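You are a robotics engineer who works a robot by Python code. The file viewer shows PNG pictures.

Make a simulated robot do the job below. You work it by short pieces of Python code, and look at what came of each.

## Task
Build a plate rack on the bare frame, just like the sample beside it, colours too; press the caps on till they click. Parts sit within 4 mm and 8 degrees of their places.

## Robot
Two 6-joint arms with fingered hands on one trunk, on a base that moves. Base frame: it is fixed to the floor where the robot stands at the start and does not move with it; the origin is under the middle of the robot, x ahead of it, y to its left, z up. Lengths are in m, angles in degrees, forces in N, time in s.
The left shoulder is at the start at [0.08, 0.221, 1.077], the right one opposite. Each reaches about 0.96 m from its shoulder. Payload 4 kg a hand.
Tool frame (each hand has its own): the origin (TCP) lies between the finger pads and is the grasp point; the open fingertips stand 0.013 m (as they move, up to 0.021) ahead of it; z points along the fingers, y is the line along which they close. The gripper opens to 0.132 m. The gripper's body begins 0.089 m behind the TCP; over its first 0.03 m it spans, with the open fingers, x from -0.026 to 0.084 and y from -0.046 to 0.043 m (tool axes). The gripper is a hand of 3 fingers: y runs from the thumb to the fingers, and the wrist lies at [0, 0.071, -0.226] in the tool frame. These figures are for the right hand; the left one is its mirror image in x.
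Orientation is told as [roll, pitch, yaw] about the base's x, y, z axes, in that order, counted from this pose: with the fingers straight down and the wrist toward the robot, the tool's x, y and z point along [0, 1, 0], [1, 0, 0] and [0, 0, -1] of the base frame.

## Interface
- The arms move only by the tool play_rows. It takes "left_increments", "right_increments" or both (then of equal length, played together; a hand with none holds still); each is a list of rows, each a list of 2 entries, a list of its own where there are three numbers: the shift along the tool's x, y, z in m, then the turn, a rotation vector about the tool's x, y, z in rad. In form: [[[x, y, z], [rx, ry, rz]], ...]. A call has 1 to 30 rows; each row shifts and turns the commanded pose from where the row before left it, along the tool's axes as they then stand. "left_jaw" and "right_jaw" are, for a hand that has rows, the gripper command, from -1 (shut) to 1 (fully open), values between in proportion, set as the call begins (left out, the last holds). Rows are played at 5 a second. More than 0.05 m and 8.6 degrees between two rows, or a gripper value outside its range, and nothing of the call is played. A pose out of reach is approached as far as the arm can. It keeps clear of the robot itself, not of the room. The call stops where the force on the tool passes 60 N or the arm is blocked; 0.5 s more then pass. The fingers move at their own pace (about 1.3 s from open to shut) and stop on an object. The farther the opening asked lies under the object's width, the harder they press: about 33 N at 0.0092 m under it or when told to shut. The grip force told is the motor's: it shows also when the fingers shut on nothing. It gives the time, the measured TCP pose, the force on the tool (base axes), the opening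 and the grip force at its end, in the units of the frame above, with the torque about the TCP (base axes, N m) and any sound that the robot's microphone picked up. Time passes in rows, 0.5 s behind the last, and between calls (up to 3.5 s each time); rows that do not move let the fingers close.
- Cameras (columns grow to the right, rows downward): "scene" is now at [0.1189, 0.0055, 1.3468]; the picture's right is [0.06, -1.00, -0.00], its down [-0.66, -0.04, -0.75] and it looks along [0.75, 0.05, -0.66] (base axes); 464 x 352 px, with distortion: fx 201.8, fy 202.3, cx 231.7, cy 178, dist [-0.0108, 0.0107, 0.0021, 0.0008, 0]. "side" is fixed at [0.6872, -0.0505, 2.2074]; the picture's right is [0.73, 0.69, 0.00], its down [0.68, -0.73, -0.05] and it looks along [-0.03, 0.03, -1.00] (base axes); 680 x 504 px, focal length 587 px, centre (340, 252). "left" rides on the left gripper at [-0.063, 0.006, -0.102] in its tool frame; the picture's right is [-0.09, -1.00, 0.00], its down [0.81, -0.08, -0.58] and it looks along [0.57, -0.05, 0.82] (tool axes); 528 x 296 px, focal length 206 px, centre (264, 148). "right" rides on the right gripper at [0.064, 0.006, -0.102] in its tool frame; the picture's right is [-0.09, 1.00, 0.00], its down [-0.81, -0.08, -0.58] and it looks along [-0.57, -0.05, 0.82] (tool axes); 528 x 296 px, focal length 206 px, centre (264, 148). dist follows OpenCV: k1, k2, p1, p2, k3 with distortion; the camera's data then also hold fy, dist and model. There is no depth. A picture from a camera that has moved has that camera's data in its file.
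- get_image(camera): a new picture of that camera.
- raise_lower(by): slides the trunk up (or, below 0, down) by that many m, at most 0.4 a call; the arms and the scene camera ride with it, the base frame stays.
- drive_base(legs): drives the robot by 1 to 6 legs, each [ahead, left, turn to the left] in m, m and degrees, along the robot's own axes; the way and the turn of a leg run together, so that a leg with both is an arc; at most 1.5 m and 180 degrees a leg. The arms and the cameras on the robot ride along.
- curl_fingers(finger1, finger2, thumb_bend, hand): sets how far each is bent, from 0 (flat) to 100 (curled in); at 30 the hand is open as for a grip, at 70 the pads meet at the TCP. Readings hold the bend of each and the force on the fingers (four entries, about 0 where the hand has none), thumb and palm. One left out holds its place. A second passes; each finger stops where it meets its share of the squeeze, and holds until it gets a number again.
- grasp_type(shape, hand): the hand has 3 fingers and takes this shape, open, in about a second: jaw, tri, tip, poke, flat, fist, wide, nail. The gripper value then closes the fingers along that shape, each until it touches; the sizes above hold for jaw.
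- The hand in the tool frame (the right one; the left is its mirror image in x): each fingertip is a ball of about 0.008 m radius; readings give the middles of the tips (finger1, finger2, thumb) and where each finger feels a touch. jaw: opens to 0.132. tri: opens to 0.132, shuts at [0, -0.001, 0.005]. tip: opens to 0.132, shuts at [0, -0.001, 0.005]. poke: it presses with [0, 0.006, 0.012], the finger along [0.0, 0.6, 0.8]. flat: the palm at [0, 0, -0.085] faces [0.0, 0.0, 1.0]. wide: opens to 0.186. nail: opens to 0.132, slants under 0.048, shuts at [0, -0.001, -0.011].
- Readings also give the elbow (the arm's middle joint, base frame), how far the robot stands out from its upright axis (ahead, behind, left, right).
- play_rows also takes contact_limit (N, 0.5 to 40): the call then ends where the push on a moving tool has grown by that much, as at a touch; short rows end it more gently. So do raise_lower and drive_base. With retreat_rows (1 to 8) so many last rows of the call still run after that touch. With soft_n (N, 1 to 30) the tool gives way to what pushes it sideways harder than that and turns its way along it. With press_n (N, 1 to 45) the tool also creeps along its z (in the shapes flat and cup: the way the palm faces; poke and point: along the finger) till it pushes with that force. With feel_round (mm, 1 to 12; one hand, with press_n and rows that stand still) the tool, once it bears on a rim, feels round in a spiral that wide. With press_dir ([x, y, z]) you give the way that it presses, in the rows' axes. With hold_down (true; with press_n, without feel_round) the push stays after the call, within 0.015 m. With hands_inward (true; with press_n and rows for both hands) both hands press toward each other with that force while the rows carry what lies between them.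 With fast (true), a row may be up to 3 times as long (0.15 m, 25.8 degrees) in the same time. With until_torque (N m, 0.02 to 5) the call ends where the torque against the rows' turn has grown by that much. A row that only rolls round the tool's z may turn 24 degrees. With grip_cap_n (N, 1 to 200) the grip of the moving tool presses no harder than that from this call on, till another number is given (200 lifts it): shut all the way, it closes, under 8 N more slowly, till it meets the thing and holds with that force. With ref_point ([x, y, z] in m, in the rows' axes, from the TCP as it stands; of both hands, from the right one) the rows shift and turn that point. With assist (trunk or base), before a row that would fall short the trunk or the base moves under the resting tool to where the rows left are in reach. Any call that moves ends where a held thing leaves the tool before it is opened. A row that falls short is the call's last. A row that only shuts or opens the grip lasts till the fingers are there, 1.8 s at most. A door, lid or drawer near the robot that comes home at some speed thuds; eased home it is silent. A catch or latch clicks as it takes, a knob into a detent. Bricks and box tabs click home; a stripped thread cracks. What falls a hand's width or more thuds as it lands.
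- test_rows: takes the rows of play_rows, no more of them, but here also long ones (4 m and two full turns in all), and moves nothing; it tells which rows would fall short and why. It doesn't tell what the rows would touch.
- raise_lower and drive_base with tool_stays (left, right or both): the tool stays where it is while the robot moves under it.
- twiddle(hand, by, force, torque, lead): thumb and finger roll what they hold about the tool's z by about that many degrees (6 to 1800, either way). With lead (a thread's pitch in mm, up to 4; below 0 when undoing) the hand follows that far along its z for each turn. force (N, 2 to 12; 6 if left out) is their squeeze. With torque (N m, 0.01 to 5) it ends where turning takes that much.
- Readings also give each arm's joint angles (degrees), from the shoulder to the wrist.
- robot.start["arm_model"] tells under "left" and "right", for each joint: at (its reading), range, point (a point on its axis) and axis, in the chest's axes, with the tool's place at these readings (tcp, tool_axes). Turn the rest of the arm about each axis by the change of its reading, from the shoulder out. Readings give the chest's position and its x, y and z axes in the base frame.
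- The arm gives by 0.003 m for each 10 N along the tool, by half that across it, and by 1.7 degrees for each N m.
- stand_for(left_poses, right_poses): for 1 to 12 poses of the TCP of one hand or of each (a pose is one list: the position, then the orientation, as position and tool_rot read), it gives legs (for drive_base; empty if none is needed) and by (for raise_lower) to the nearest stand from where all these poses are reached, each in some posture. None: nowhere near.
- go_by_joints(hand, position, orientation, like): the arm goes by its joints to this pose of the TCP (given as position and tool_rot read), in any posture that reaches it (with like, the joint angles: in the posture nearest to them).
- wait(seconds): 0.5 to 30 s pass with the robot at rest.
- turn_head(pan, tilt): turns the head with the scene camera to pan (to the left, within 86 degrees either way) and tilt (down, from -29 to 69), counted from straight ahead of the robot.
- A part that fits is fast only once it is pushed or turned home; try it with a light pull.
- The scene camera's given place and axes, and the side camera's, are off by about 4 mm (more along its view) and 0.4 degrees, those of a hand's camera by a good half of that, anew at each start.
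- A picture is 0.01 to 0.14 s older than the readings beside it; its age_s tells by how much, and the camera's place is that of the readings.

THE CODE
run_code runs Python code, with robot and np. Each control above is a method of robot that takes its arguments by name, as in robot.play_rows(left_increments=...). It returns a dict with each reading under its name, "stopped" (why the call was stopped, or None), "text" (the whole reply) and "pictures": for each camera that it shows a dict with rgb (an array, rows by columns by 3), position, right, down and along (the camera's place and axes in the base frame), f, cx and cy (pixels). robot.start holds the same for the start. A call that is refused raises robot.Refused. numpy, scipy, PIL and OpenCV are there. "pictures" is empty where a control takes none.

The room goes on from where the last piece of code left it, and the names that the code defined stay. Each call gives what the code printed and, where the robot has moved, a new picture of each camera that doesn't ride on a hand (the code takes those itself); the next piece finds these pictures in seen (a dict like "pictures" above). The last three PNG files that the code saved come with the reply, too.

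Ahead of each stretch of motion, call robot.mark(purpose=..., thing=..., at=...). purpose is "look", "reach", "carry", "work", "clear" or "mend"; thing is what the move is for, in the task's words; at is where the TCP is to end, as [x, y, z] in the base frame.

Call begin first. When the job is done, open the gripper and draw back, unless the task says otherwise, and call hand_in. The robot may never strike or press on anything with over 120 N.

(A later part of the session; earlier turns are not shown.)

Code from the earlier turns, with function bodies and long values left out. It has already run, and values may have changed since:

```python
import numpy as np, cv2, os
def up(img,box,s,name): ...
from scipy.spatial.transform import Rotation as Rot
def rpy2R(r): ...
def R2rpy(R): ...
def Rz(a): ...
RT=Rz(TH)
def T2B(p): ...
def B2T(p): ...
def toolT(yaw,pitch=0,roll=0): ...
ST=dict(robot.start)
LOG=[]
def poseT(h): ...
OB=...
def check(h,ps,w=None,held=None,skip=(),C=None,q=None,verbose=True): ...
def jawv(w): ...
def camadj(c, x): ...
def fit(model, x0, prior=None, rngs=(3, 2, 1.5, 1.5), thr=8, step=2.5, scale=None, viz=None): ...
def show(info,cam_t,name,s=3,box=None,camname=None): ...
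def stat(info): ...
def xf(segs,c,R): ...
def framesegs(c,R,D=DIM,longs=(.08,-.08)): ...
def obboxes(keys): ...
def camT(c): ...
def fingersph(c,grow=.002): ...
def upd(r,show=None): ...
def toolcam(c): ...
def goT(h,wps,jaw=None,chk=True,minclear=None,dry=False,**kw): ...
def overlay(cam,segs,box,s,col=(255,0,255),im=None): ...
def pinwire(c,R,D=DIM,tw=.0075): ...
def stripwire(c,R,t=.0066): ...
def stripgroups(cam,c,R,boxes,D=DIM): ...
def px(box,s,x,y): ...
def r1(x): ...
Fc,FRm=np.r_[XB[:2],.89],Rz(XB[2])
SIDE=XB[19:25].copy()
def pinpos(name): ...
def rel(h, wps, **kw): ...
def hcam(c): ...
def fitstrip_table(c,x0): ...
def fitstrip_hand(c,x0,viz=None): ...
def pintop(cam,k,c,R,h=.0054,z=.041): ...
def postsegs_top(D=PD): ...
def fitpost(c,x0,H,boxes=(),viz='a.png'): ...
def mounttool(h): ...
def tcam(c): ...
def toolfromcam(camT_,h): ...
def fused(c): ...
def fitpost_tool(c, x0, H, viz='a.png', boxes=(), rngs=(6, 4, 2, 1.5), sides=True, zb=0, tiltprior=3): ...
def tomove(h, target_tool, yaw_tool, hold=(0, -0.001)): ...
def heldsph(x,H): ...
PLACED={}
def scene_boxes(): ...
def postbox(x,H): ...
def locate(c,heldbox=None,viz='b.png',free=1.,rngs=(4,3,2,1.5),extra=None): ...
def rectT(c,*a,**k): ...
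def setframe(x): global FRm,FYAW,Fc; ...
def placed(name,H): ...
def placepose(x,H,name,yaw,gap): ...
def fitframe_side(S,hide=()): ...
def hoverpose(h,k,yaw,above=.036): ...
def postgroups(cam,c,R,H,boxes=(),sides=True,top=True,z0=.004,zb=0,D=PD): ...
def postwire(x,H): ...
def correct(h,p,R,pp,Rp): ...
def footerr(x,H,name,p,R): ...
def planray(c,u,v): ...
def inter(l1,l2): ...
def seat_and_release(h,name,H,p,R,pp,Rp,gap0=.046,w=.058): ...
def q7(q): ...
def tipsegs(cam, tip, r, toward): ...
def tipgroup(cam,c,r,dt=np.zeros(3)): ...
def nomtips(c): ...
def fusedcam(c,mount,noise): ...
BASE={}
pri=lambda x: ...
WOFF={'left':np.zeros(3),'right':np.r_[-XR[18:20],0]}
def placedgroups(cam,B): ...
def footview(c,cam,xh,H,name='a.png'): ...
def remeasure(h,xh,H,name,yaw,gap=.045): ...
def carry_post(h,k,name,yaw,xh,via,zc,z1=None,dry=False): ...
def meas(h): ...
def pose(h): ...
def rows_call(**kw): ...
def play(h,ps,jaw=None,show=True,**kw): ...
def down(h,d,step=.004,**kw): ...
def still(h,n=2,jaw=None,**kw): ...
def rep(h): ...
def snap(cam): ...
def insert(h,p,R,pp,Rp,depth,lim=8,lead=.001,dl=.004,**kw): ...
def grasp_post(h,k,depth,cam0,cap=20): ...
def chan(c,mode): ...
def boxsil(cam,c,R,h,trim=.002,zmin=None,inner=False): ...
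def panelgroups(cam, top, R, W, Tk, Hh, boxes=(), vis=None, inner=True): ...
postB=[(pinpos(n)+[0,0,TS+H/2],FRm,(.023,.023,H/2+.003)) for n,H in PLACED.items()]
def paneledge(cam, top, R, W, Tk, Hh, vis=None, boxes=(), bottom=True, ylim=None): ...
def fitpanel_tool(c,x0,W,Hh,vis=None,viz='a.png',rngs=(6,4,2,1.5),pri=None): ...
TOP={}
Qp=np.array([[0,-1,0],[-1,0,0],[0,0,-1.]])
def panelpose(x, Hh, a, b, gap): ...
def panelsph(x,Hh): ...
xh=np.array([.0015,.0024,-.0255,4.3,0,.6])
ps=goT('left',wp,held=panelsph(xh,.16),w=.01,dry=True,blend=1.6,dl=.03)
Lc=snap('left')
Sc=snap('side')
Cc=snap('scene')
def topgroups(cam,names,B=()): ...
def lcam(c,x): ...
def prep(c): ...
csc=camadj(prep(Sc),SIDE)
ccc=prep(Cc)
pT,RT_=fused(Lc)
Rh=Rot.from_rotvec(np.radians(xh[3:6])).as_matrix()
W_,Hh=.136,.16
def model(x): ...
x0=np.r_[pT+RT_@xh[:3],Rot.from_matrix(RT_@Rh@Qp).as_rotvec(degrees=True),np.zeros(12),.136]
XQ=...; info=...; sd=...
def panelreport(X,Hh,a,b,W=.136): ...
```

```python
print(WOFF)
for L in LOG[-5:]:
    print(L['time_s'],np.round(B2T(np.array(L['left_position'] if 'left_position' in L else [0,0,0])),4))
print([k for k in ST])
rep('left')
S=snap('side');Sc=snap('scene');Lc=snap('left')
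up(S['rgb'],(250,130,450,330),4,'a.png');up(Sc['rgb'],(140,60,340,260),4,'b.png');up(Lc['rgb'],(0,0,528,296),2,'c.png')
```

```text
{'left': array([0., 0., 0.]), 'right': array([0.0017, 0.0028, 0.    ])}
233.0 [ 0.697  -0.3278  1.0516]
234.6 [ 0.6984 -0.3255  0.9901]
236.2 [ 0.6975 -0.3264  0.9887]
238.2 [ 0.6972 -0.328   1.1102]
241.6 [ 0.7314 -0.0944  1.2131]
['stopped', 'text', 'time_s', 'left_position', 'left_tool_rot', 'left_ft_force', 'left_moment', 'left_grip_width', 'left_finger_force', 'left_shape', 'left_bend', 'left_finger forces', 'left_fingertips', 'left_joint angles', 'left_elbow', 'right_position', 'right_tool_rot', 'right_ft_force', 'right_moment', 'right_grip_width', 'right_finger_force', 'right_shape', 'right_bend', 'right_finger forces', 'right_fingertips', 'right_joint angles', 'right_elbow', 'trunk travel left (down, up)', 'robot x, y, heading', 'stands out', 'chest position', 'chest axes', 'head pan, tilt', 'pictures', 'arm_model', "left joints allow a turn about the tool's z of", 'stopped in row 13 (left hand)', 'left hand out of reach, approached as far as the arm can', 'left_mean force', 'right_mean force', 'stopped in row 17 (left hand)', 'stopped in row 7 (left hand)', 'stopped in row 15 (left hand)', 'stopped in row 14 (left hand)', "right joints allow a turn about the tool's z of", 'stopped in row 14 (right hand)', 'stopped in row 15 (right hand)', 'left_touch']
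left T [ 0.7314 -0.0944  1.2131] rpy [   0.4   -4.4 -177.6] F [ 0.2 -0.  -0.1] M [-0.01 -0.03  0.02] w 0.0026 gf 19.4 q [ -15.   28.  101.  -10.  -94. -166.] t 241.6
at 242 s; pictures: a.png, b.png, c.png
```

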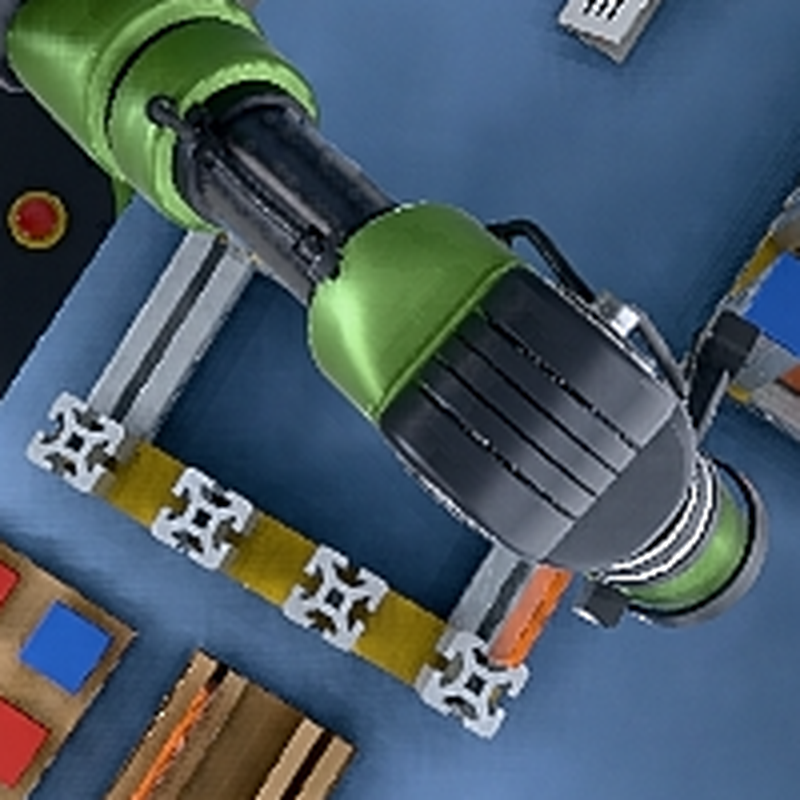

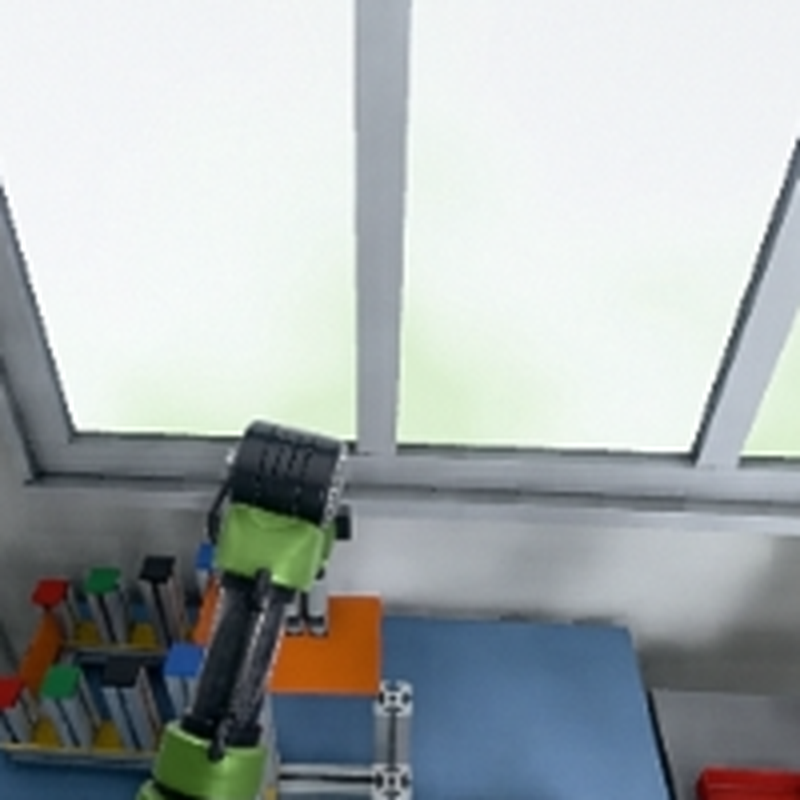

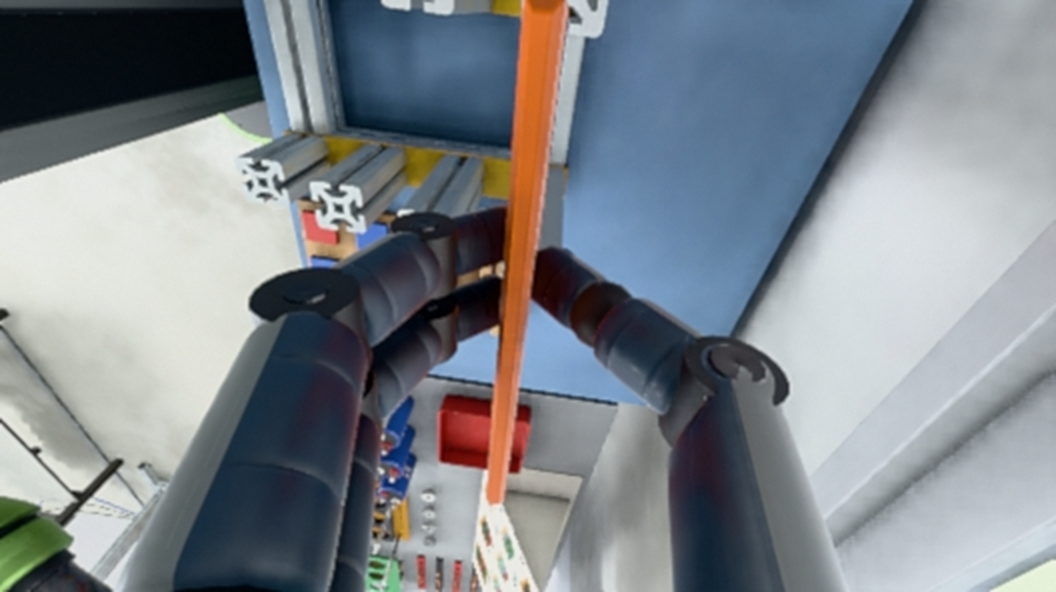

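```python
a=np.array([-.5,.25,-.35]);rb=np.array([0,0,-.135])
d=np.array([.0002,-.0030,0])-np.cross(np.radians(a),rb);print(d)
robot.mark(purpose='carry',thing='tall orange panel',at=T2B(np.array([.7322,-.0975,1.033])).tolist())
r=rel('left',[(d+[0,0,-.003],a),(d+[0,0,-.024],a)],dl=.003,blend=.3,ease=1,contact_limit=3)
S=snap('side');Sc=snap('scene');Lc=snap('left')
up(S['rgb'],(340,260,420,330),10,'a.png');up(Sc['rgb'],(190,195,260,255),10,'b.png')
```

```text
[ 0.0008 -0.0018  0.    ]
left T [ 0.7316 -0.0982  1.1888] rpy [   0.6   -4.5 -177.6] F [-0.6 -0.3 -0.9] M [ 0.01  0.04 -0.02] w 0.0026 gf 20.0 q [ -15.   26.   99.  -10.  -91. -165.] t 244.1
at 244 s; pictures: scene, side, a.png, b.png
```

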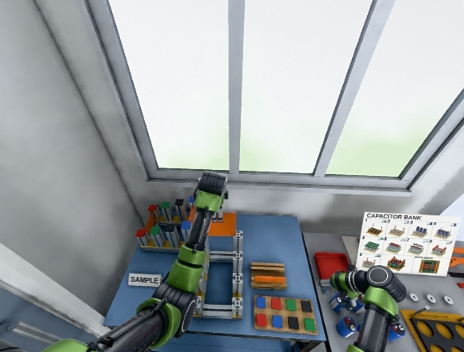

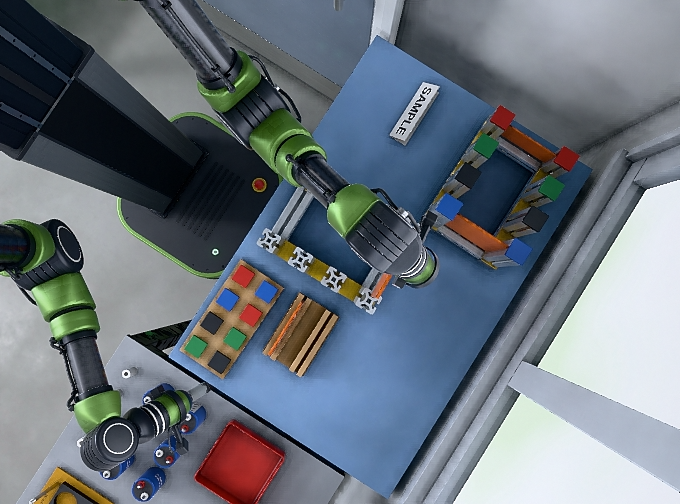

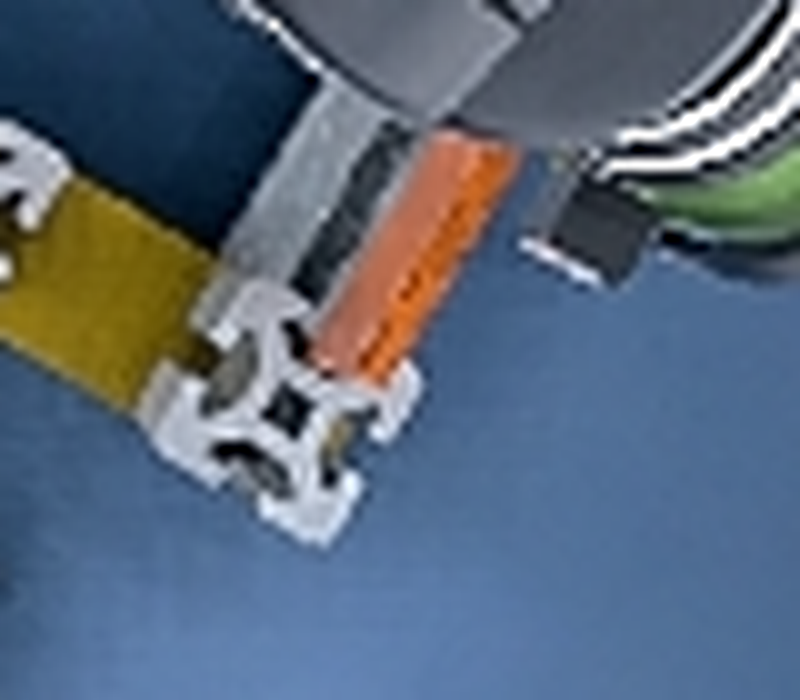

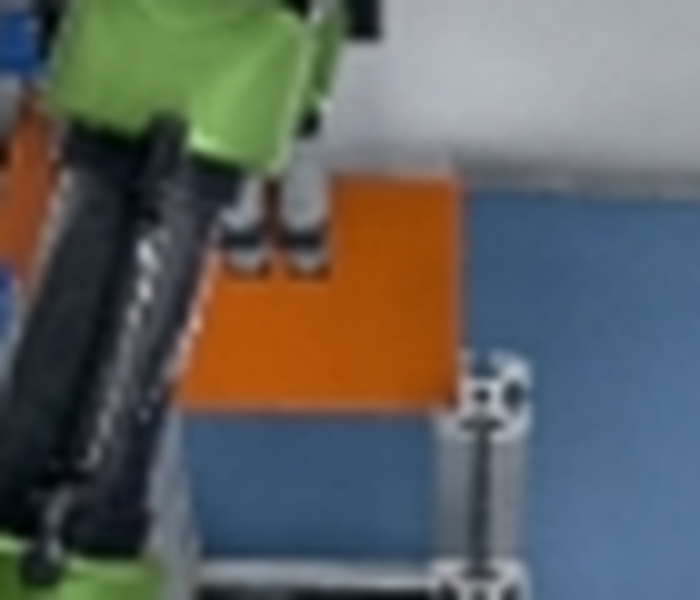

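```python
up(Lc['rgb'],(160,0,380,150),4,'c.png')
ps=goT('left',[(poseT('left')[0]+[0,0,-.155],poseT('left')[1])],dry=True,w=.003)
r=rel('left',[([0,0,-.07],[0,0,0])],dl=.006,ease=1,contact_limit=4)
```

```text
rows 6 joint margin (np.float64(6.7), 'j7', 0) max dq 6 q end [ -15.   20.   82.  -10.  -68. -161.] | clear: hand-PL4 39mm@4, hand-PR4 39mm@4, hand-PL3 50mm@5, hand-PR3 50mm@5, hand-sample 82mm@5, hand-PL2 119mm@5
left T [ 0.7332 -0.0981  1.1181] rpy [   0.6   -4.5 -177.6] F [-0.2 -0.4 -1.7] M [ 0.03 -0.03 -0.04] w 0.0019 gf 20.3 q [ -15.   22.   93.  -10.  -81. -164.] t 248.0
at 248 s; pictures: scene, side, c.png
```

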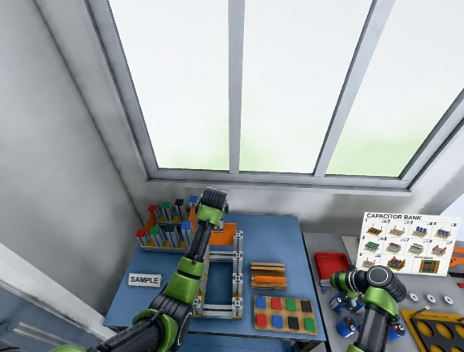

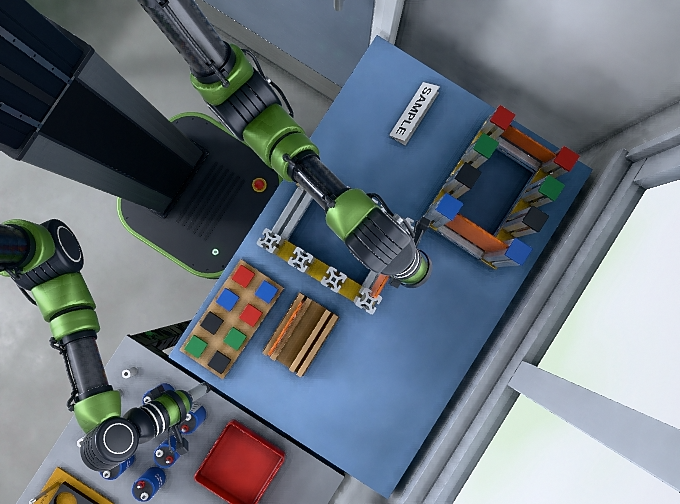

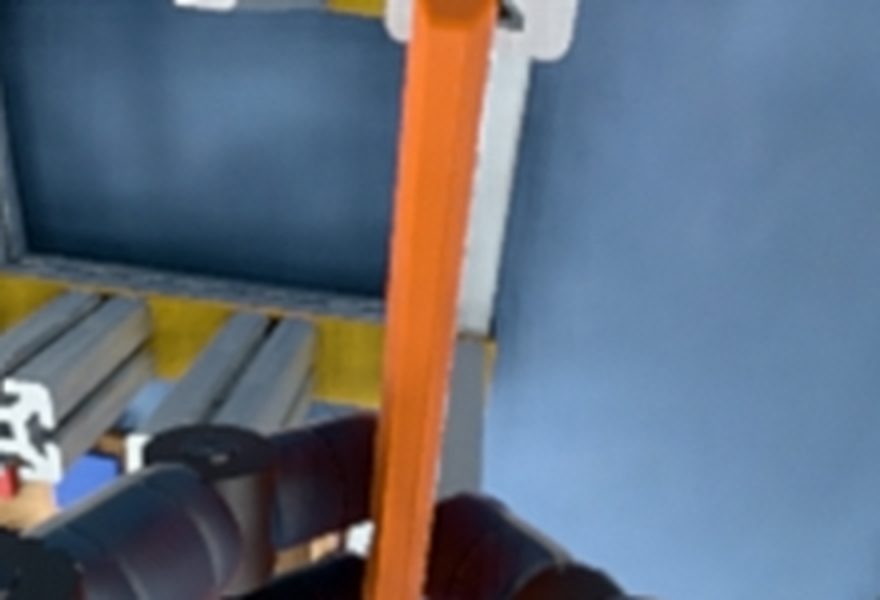

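```python
r=rel('left',[([0,0,-.092],[0,0,0])],dl=.006,ease=1,contact_limit=4)
Lc=snap('left');up(Lc['rgb'],(0,0,528,296),2,'c.png');Sc=snap('scene');up(Sc['rgb'],(170,195,260,285),8,'b.png')
```

```text
STOPPED: stopped in row 17 (left hand): the force on the tool changed by as much as was asked; the commanded pose now lies on the row's line, as far along as the tool got
left T [ 0.7317 -0.0976  1.033 ] rpy [   0.8   -4.4 -177.7] F [-1.1  0.5  1. ] M [-0.01 -0.01 -0.01] w 0.0021 gf 20.3 q [ -15.   19.   83.  -10.  -68. -161.] t 252.5
at 253 s; pictures: scene, side, c.png, b.png
```

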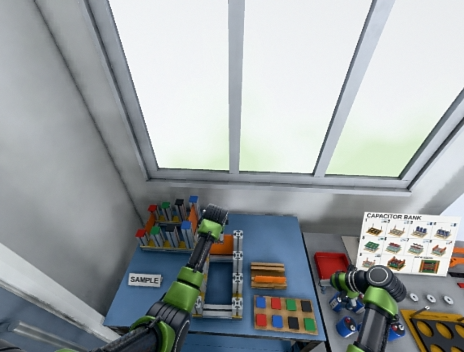

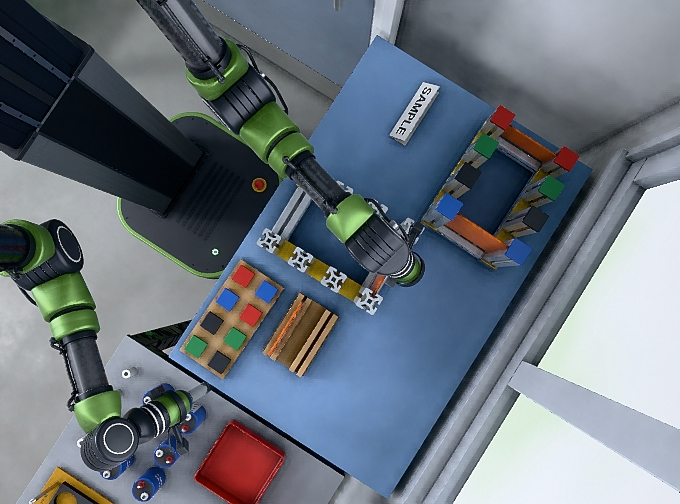

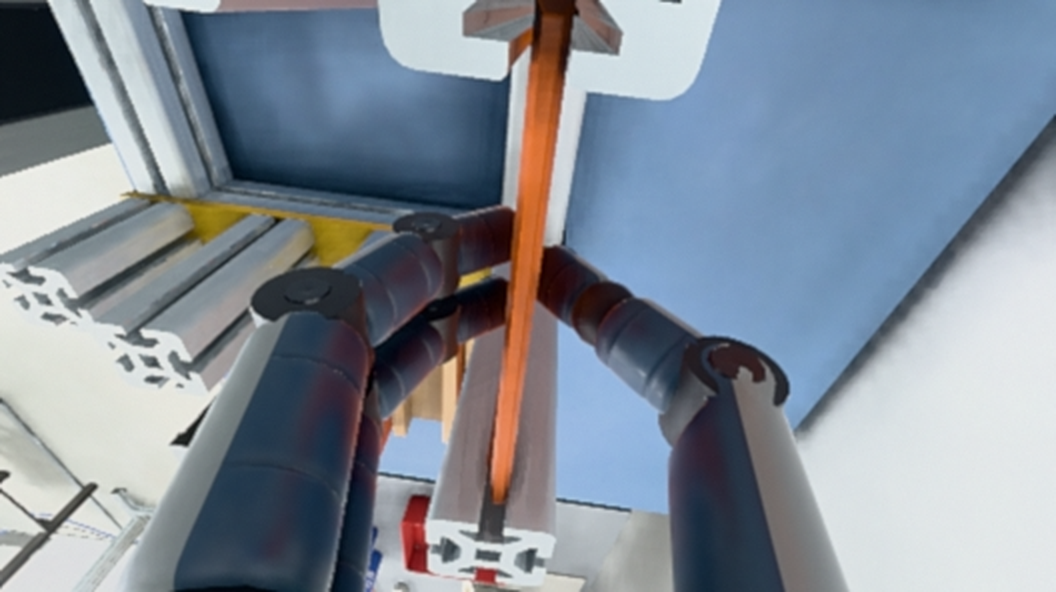

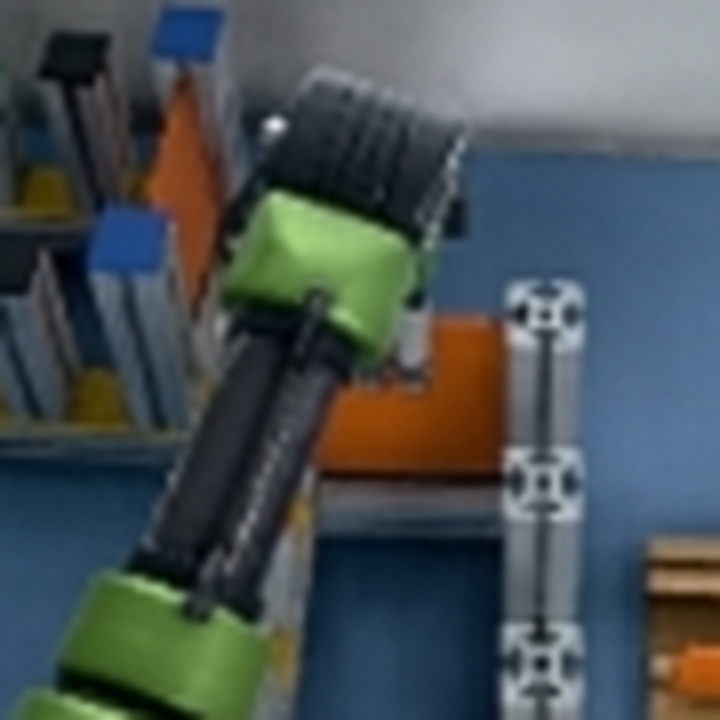

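```python
for k,v in OB.items(): print(k,v)
S=snap('side');up(S['rgb'],(250,280,350,390),8,'a.png');up(Sc['rgb'],(240,250,330,345),8,'b.png')
```

```text
top (0.729, -0.089, 0.3, 0.447, 0.76, 0.85, 0)
wall (np.float64(0.3979055466999209), np.float64(0.6804423259036624), 1.5, 0.3, 0, 2.5, 10)
handle (0.28, 0.36, 0.07, 0.035, 0.9, 0.95, 0)
window (1.33, 0, 0.3, 1.5, 0, 2.5, 0)
shelf (0.735, -0.089, 0.3, 0.447, 0, 0.24, 0)
sample (0.857, 0.195, 0.102, 0.145, 0.85, 1.085, 0)
sign (0.605, 0.235, 0.025, 0.08, 0.85, 0.9, 0)
frame (np.float64(0.6108), np.float64(-0.1024), 0.144, 0.1, 0.85, 0.898, 1.843)
holder (0.657, -0.33, 0.055, 0.082, 0.85, 0.885, 0)
panS (np.float64(0.6213970753337272), np.float64(-0.32557245583192035), 0.004, 0.069, 0.85, np.float64(0.923640856838614), np.float64(1.068517222231416))
board (0.507, -0.385, 0.062, 0.126, 0.85, 0.872, 0)
table2 (0.7, -0.96, 0.4, 0.39, 0, 0.95, 0)
PR1 (np.float64(0.4934349450680787), np.float64(-0.18621792100038695), 0.02, 0.02, 0.89, 0.978, 1.843)
PR2 (np.float64(0.5733935614983153), np.float64(-0.18364505128695335), 0.02, 0.02, 0.89, 1.008, 1.843)
PR4 (np.float64(0.7333107943587884), np.float64(-0.1784993118600862), 0.02, 0.02, 0.89, 1.068, 1.843)
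doorframe (0.424, 0.412, 0.03, 0.04, 0, 2.5, 5)
PL1 (np.float64(0.4882892056412116), np.float64(-0.02630068813991382), 0.02, 0.02, 0.89, 0.978, 1.843)
PL2 (np.float64(0.5682478220714482), np.float64(-0.023727818426480238), 0.02, 0.02, 0.89, 1.008, 1.843)
PL3 (np.float64(0.6482064385016847), np.float64(-0.021154948713046642), 0.02, 0.02, 0.89, 1.038, 1.843)
PL4 (np.float64(0.7281650549319213), np.float64(-0.01858207899961306), 0.02, 0.02, 0.89, 1.068, 1.843)
PR3 (np.float64(0.6533521779285519), np.float64(-0.18107218157351979), 0.02, 0.02, 0.89, 1.038, 1.843)
at 253 s; pictures: a.png, b.png
```

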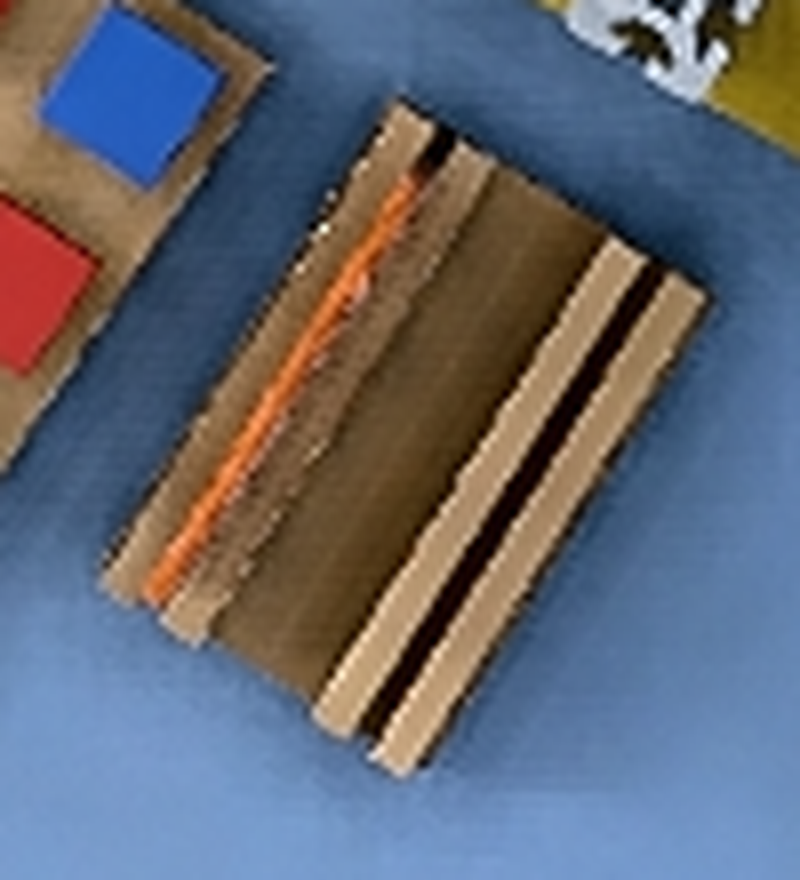

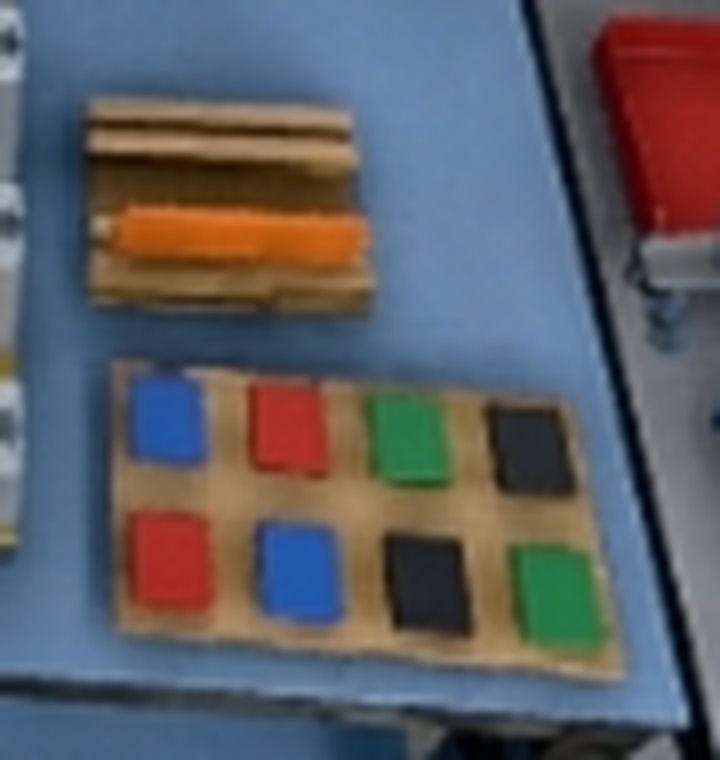

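```python
cS=camadj(camT(S),SIDE)
def mdl(x):
    R_=Rot.from_euler('z',x[2],degrees=True).as_matrix();t,w=.003,.068
    Sg=[((-t,-w+.002,0),(-t,w-.002,0)),((t,-w+.002,0),(t,w-.002,0)),((-t+.001,-w,0),(t-.001,-w,0)),((-t+.001,w,0),(t-.001,w,0))]*1
    I=[(1,0,0),(-1,0,0),(0,1,0),(0,-1,0)]
    return [dict(cam=cS,segs=xf(Sg,np.r_[x[:2],.925],R_),inside=[R_@np.array(v,float) for v in I],mode='r',thr=6)]
xs,sd,info=fit(mdl,[.6214,-.3265,1.1],step=.6);stat(info);print(xs,sd);show(info,cS,'a.png',12,(260,290,315,365))
for L in LOG[-12:]:
    print(L['time_s'],np.round(B2T(np.array(L['left_position'])),4),np.round(R2rpy(RT.T@rpy2R(L['left_tool_rot'])),1),L['left_grip_width'],np.round(L['left_fingertips'],4).tolist())
```

```text
fit: 166/0.14
[ 0.6216 -0.3283  1.035 ] [0.0001 0.0005 0.1499]
219.4 [0.4993 0.1891 1.0689] [  -0.1   -0.2 -135.1] 0.0576 [[-0.0119, 0.0369, 0.0043], [0.0124, 0.0375, 0.0049], [0.0004, -0.0376, 0.0041]]
222.8 [0.4997 0.1891 1.0687] [  -0.1   -0.2 -135.1] 0.0576 [[-0.0119, 0.0369, 0.0043], [0.0124, 0.0375, 0.0049], [0.0004, -0.0376, 0.0041]]
224.1 [0.4993 0.189  1.069 ] [  -0.1   -0.2 -135.1] 0.0576 [[-0.0119, 0.0369, 0.0043], [0.0124, 0.0375, 0.0049], [0.0004, -0.0376, 0.0041]]
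228.2 [0.4992 0.1883 1.0692] [  -0.1   -0.2 -135.1] 0.0576 [[-0.0119, 0.0369, 0.0043], [0.0124, 0.0375, 0.0049], [0.0004, -0.0376, 0.0041]]
233.0 [ 0.697  -0.3278  1.0516] [  -0.1    0.  -178.8] 0.0284 [[-0.0122, 0.0219, 0.0055], [0.0122, 0.022, 0.0057], [-0.0003, -0.0232, 0.0038]]
234.6 [ 0.6984 -0.3255  0.9901] [  -0.2   -0.1 -179.3] 0.0284 [[-0.0122, 0.0219, 0.0055], [0.0122, 0.022, 0.0057], [-0.0003, -0.0232, 0.0038]]
236.2 [ 0.6975 -0.3264  0.9887] [  -0.3   -0.1 -179.3] 0.0024 [[-0.0118, 0.0091, 0.0053], [0.0118, 0.0086, 0.0053], [-0.0001, -0.0081, 0.0036]]
238.2 [ 0.6972 -0.328   1.1102] [  -0.2    0.  -179.3] 0.0024 [[-0.0118, 0.0091, 0.0053], [0.0118, 0.0086, 0.0053], [-0.0001, -0.0081, 0.0036]]
241.6 [ 0.7314 -0.0944  1.2131] [   0.4   -4.4 -177.6] 0.0026 [[-0.0118, 0.0091, 0.0053], [0.0118, 0.0086, 0.0053], [-0.0001, -0.0081, 0.0036]]
244.1 [ 0.7316 -0.0982  1.1888] [   0.6   -4.5 -177.6] 0.0026 [[-0.0118, 0.0091, 0.0053], [0.0118, 0.0086, 0.0053], [-0.0001, -0.0081, 0.0036]]
248.0 [ 0.7332 -0.0981  1.1181] [   0.6   -4.5 -177.6] 0.0019 [[-0.0121, 0.0081, 0.0053], [0.012, 0.008, 0.0054], [0.0, -0.0086, 0.0034]]
252.5 [ 0.7317 -0.0976  1.033 ] [   0.8   -4.4 -177.7] 0.0021 [[-0.0121, 0.0081, 0.0053], [0.0122, 0.0088, 0.0041], [0.0, -0.0086, 0.0034]]
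at 253 s; pictures: a.png
```

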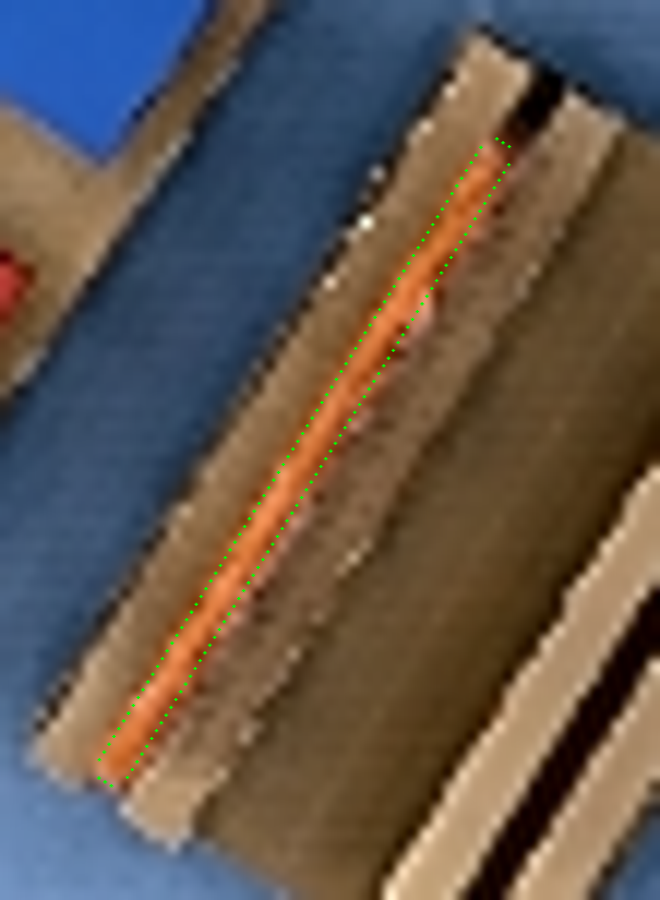

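```python
midT=(TOP['L4'][:2]+TOP['R4'][:2])/2
OB['panT']=(midT[0],midT[1],.003,.068,.898,1.058,1.9)
def tiltR(yaw,tx=4.4): return toolT(yaw)@Rot.from_rotvec([-np.radians(tx),0,0]).as_matrix()
p0,R0=poseT('left');Rg=tiltR(181.0);print(R2rpy(Rg))
pgS=np.array([.6216,-.3268,.909]);pgS=pgS-Rg@[0,0,.0045]+[0,0,.0045]
wps=[(p0+[0,0,.075],R0),(np.array([.66,-.24,1.11]),Rg),(np.r_[pgS[:2],1.03],Rg),(np.r_[pgS[:2],.952],Rg)]
ps=goT('left',wps,w=.028,dry=True,skip=('panT',))
q_=check('left',[(T2B(np.r_[pgS[:2],z]),RT@Rg) for z in(.95,.93,.909)],w=.028,skip=('panS',),q=check('left',ps,verbose=False))
```

```text
[  -0.1799    4.396  -179.0573]
rows 33 joint margin (np.float64(-147.1), 'j7', 32) max dq 9 q end [ -38.   39.   38.   20. -101. -319.] | clear: hand-panS 19mm@32, hand-PR4 26mm@11, hand-PL4 39mm@0, hand-PL3 50mm@0, hand-holder 51mm@32, hand-PR3 51mm@0
NOT PLAYED: end out of reach
Traceback (most recent call last):
  File "code109", line 7, in <module>
    ps=goT('left',wps,w=.028,dry=True,skip=('panT',))
  File "code34", line 13, in goT
    print('NOT PLAYED: end out of reach');raise RuntimeError('reach')
                                          ^^^^^^^^^^^^^^^^^^^^^^^^^^^
RuntimeError: reach
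at 253 s; pictures: none, as the robot has not moved
```

```python
import types
used=set()
for k,v in list(globals().items()):
    if isinstance(v,types.FunctionType) and v.__globals__ is globals():
        def names(co):
            s=set(co.co_names)
            for c_ in co.co_consts:
                if hasattr(c_,'co_names'): s|=names(c_)
            return s
        used|={n for n in names(v.__code__) if n in globals() and not isinstance(globals()[n],(types.FunctionType,types.ModuleType))}
print(sorted(used))
```

```text
['AIM', 'AM', 'BASE', 'CAPPED', 'CMD', 'DIM', 'FRm', 'FYAW', 'Fc', 'GM', 'GX', 'GY', 'Hh', 'JI', 'LOG', 'Lc', 'MD', 'MOUNT', 'NAMES', 'OB', 'PA', 'PH', 'PICS', 'PINS', 'PLACED', 'POST', 'R0', 'RT', 'Rot', 'Rs_', 'SIDE', 'SS', 'ST', 'STAND', 'STRIP', 'Slerp', 'TOP', 'TS', 'WOFF', 'WR', 'cL11', 'cS', 'c_', 'ccc', 'csc', 'obs', 'postB', 'robot', 'tg', 'x']
at 253 s; pictures: none, as the robot has not moved
```

```python
R0=np.array([[0,1,0],[1,0,0],[0,0,-1.]])
rep('left')
pc_,Rc_=poseT('left');Rg=tiltR(181.0);print(R2rpy(Rg),R2rpy(Rc_))
if R2rpy(Rg)[1]>0:
    def tiltR(yaw,tx=4.4): return toolT(yaw)@Rot.from_rotvec([np.radians(tx),0,0]).as_matrix()
    Rg=tiltR(181.0);print(R2rpy(Rg))
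pgS=np.array([.6216,-.3268,.909]);pgS=pgS-Rg@[0,0,.0045]-[0,0,.0045];print(pgS)
wps=[(pc_+[0,0,.075],Rc_),(np.array([.66,-.24,1.11]),Rg),(np.r_[pgS[:2],1.03],Rg),(np.r_[pgS[:2],.952],Rg)]
ps=goT('left',wps,w=.028,dry=True,skip=('panT',))
q_=check('left',[(T2B(np.r_[pgS[:2],z]),RT@Rg) for z in(.95,.93,.909)],w=.028,skip=('panS',),q=check('left',ps,verbose=False))
print(np.round([B2T(p_[0]) for p_ in ps],3))
```

```text
left T [ 0.7317 -0.0976  1.033 ] rpy [   0.8   -4.4 -177.7] F [-1.1  0.5  1. ] M [-0.01 -0.01 -0.01] w 0.0021 gf 20.3 q [ -15.   19.   83.  -10.  -68. -161.] t 252.5
[   0.    -4.4 -179. ] [   0.6583   -4.5042 -177.7378]
[ 0.6219 -0.3268  0.909 ]
rows 13 joint margin (np.float64(9.5), 'j7', 1) max dq 7 q end [ -44.   23.   63.  -28.  -62. -127.] | clear: hand-panS 20mm@12, hand-PR4 26mm@4, hand-PL4 39mm@0, hand-PR3 45mm@12, hand-PL3 50mm@0, hand-holder 52mm@12
rows 3 joint margin (np.float64(44.9), 'j7', 0) max dq 6 q end [ -44.   25.   52.  -30.  -55. -122.] | clear: hand-holder 9mm@2, hand-board 37mm@2, hand-PR3 40mm@2, hand-top 44mm@2, hand-PR2 45mm@2, hand-PR4 89mm@0
[[ 0.732 -0.098  1.043]
 [ 0.732 -0.098  1.073]
 [ 0.728 -0.106  1.103]
 [ 0.712 -0.137  1.109]
 [ 0.694 -0.173  1.109]
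 [ 0.676 -0.208  1.11 ]
 [ 0.66  -0.241  1.104]
 [ 0.647 -0.27   1.082]
 [ 0.635 -0.298  1.056]
 [ 0.624 -0.321  1.029]
 [ 0.622 -0.327  0.992]
 [ 0.622 -0.327  0.962]
 [ 0.622 -0.327  0.952]]
at 253 s; pictures: none, as the robot has not moved
```

```python
robot.mark(purpose='clear',thing='tall orange panel',at=T2B(pc_+[0,0,.075]).tolist())
r=still('left',2,jaw=jawv(.028))
robot.mark(purpose='reach',thing='short orange panel',at=T2B(pgS).tolist())
r=goT('left',wps,w=.028,skip=('panT',))
Lc=snap('left');S=snap('side');Sc=snap('scene');up(Lc['rgb'],(0,0,528,296),2,'c.png');up(Sc['rgb'],(180,205,330,345),5,'b.png')
xh,sd=fitpanel_tool(Lc,np.array([0,0,.028,4.4,0,0]),.136,.07,vis=.035);print(xh,sd)
```

```text
left T [ 0.7315 -0.0974  1.033 ] rpy [   0.6   -4.4 -177.7] F [ 0.2 -0.7  0.2] M [ 0.01 -0.02  0.  ] w 0.0276 gf 0.1 q [ -15.   19.   83.  -10.  -68. -161.] t 253.9
rows 13 joint margin (np.float64(9.5), 'j7', 1) max dq 7 q end [ -44.   23.   63.  -28.  -62. -127.] | clear: hand-panS 20mm@12, hand-PR4 26mm@4, hand-PL4 39mm@0, hand-PR3 45mm@12, hand-PL3 50mm@0, hand-holder 52mm@12
left T [ 0.6221 -0.3246  0.9516] rpy [   0.2   -4.4 -179.1] F [-0.   0.8  0.2] M [0.03 0.   0.01] w 0.0277 gf 0.0 q [ -43.   22.   64.  -27.  -62. -128.] t 257.8
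fit: 94/0.12 80/0.16
[ 0.0052 -0.0015  0.0281  1.5932 -0.2495  0.1306] [0.0014 0.0001 0.0009 0.5682 0.6813 0.0698]
at 258 s; pictures: scene, side, c.png, b.png, a.png
```

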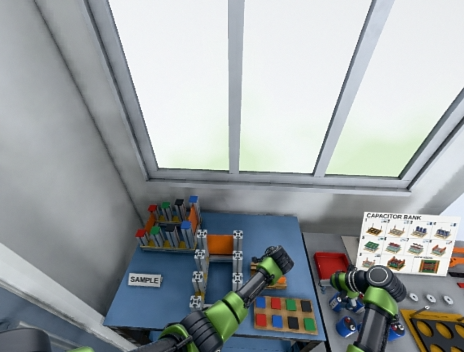

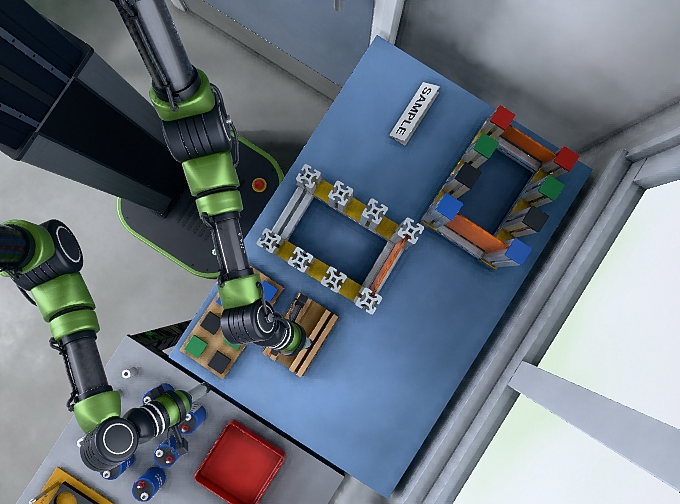

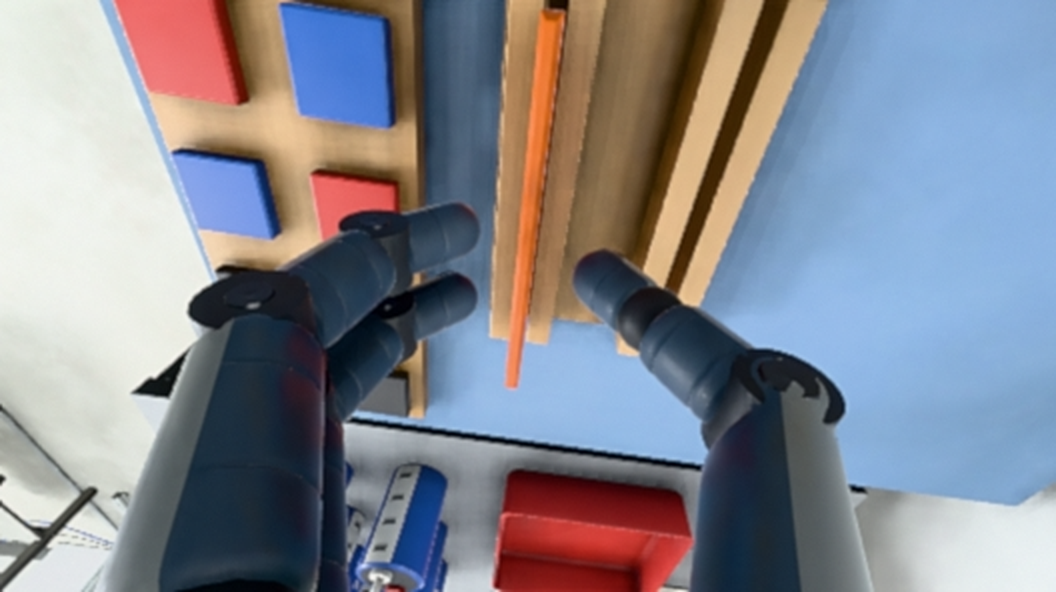

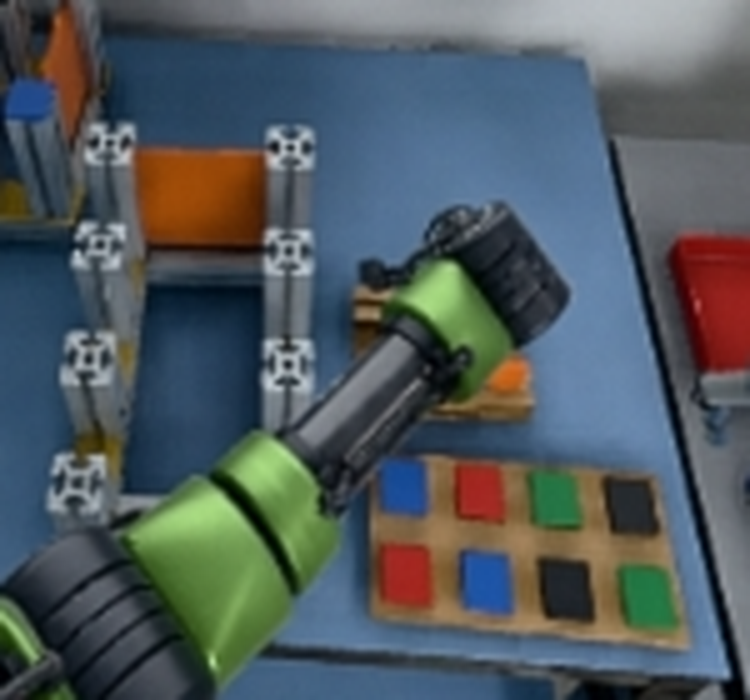

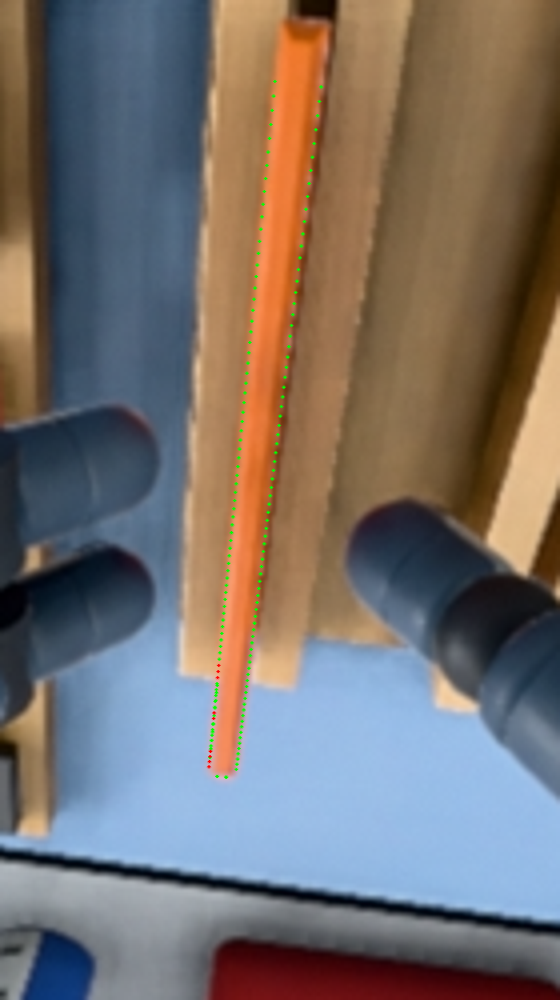

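```python
ct=tcam(Lc);pm_,Rm_=meas('left');pm_=B2T(pm_);Rm_=RT.T@Rm_
def toT(ct,p_,R_):
    d=dict(ct);d['position']=p_+R_@ct['position']
    for k in('right','down','along'):d[k]=R_@ct[k]
    return d
cH=toT(ct,pm_,Rm_)
def mdl(x):
    R_=Rot.from_euler('z',x[3],degrees=True).as_matrix();t,w=.003,.068
    Sg=[((t,-w+.002,0),(t,w-.002,0))]+[((-t+.001,-w,0),(t-.001,-w,0))]*3+[((-t+.001,w,0),(t-.001,w,0))]*2
    I=[(-1,0,0)]+[(0,1,0)]*3+[(0,-1,0)]*2
    return [dict(cam=cH,segs=xf(Sg,x[:3],R_),inside=[R_@np.array(v,float) for v in I],mode='r',thr=6)]
xs,sd,info=fit(mdl,[.6214,-.328,.924,1.1],prior=lambda x:np.r_[(x[2]-.924)/.003],step=1,rngs=(5,3,2,1.5));stat(info);print(xs,sd);show(info,cH,'a.png',4,(200,0,340,210))
print(pm_,poseT('left')[0])
FS=fitframe_side(S);print(FS)
```

```text
fit: 108/0.10
[ 0.6215 -0.328   0.925   0.7075] [0.     0.0001 0.0002 0.0656]
[ 0.6221 -0.3246  0.9516] [ 0.622  -0.3259  0.9518]
fit: 68/0.17 32/0.14 30/0.05
[ 0.6108 -0.1024  1.8264]
at 258 s; pictures: a.png
```

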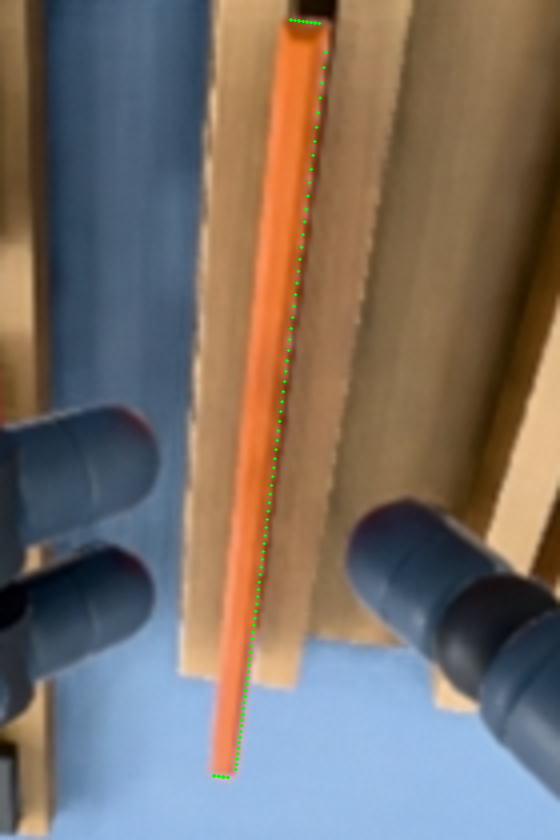

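```python
r=rel('left',[([-.0002,-.0030,-.015],[0,0,-.1]),([-.0002,-.0030,-.0426],[0,0,-.1])],dl=.015,ease=1.5)
r=still('left',6,jaw=-1,grip_cap_n=20)
Lc=snap('left');up(Lc['rgb'],(0,0,528,296),2,'c.png')
print(ST['left_fingertips'],ST.get('left_touch'),ST['left_finger forces'])
```

```text
left T [ 0.6213 -0.3295  0.9091] rpy [   0.1   -4.6 -179.5] F [ 0.5 -0.3  0.1] M [0.   0.01 0.03] w 0.0277 gf 0.2 q [ -44.   25.   52.  -30.  -55. -123.] t 259.3
left T [ 0.6212 -0.3294  0.9088] rpy [   0.2   -4.6 -179.5] F [-1.1  0.3 -0.9] M [0.01 0.06 0.04] w 0.0041 gf 19.9 q [ -44.   25.   52.  -30.  -54. -123.] t 261.4
[[-0.0116, 0.0092, 0.0055], [0.0121, 0.0082, 0.005], [0.0002, -0.0086, 0.0034]] [[-0.0108, 0.0044, 0.0041], [0.0113, 0.0044, 0.0043], [0.0005, -0.0021, 0.0037]] [9.1, 9.2, 0.0, 0.0, 18.1, 0.0]
at 261 s; pictures: scene, side, c.png
```

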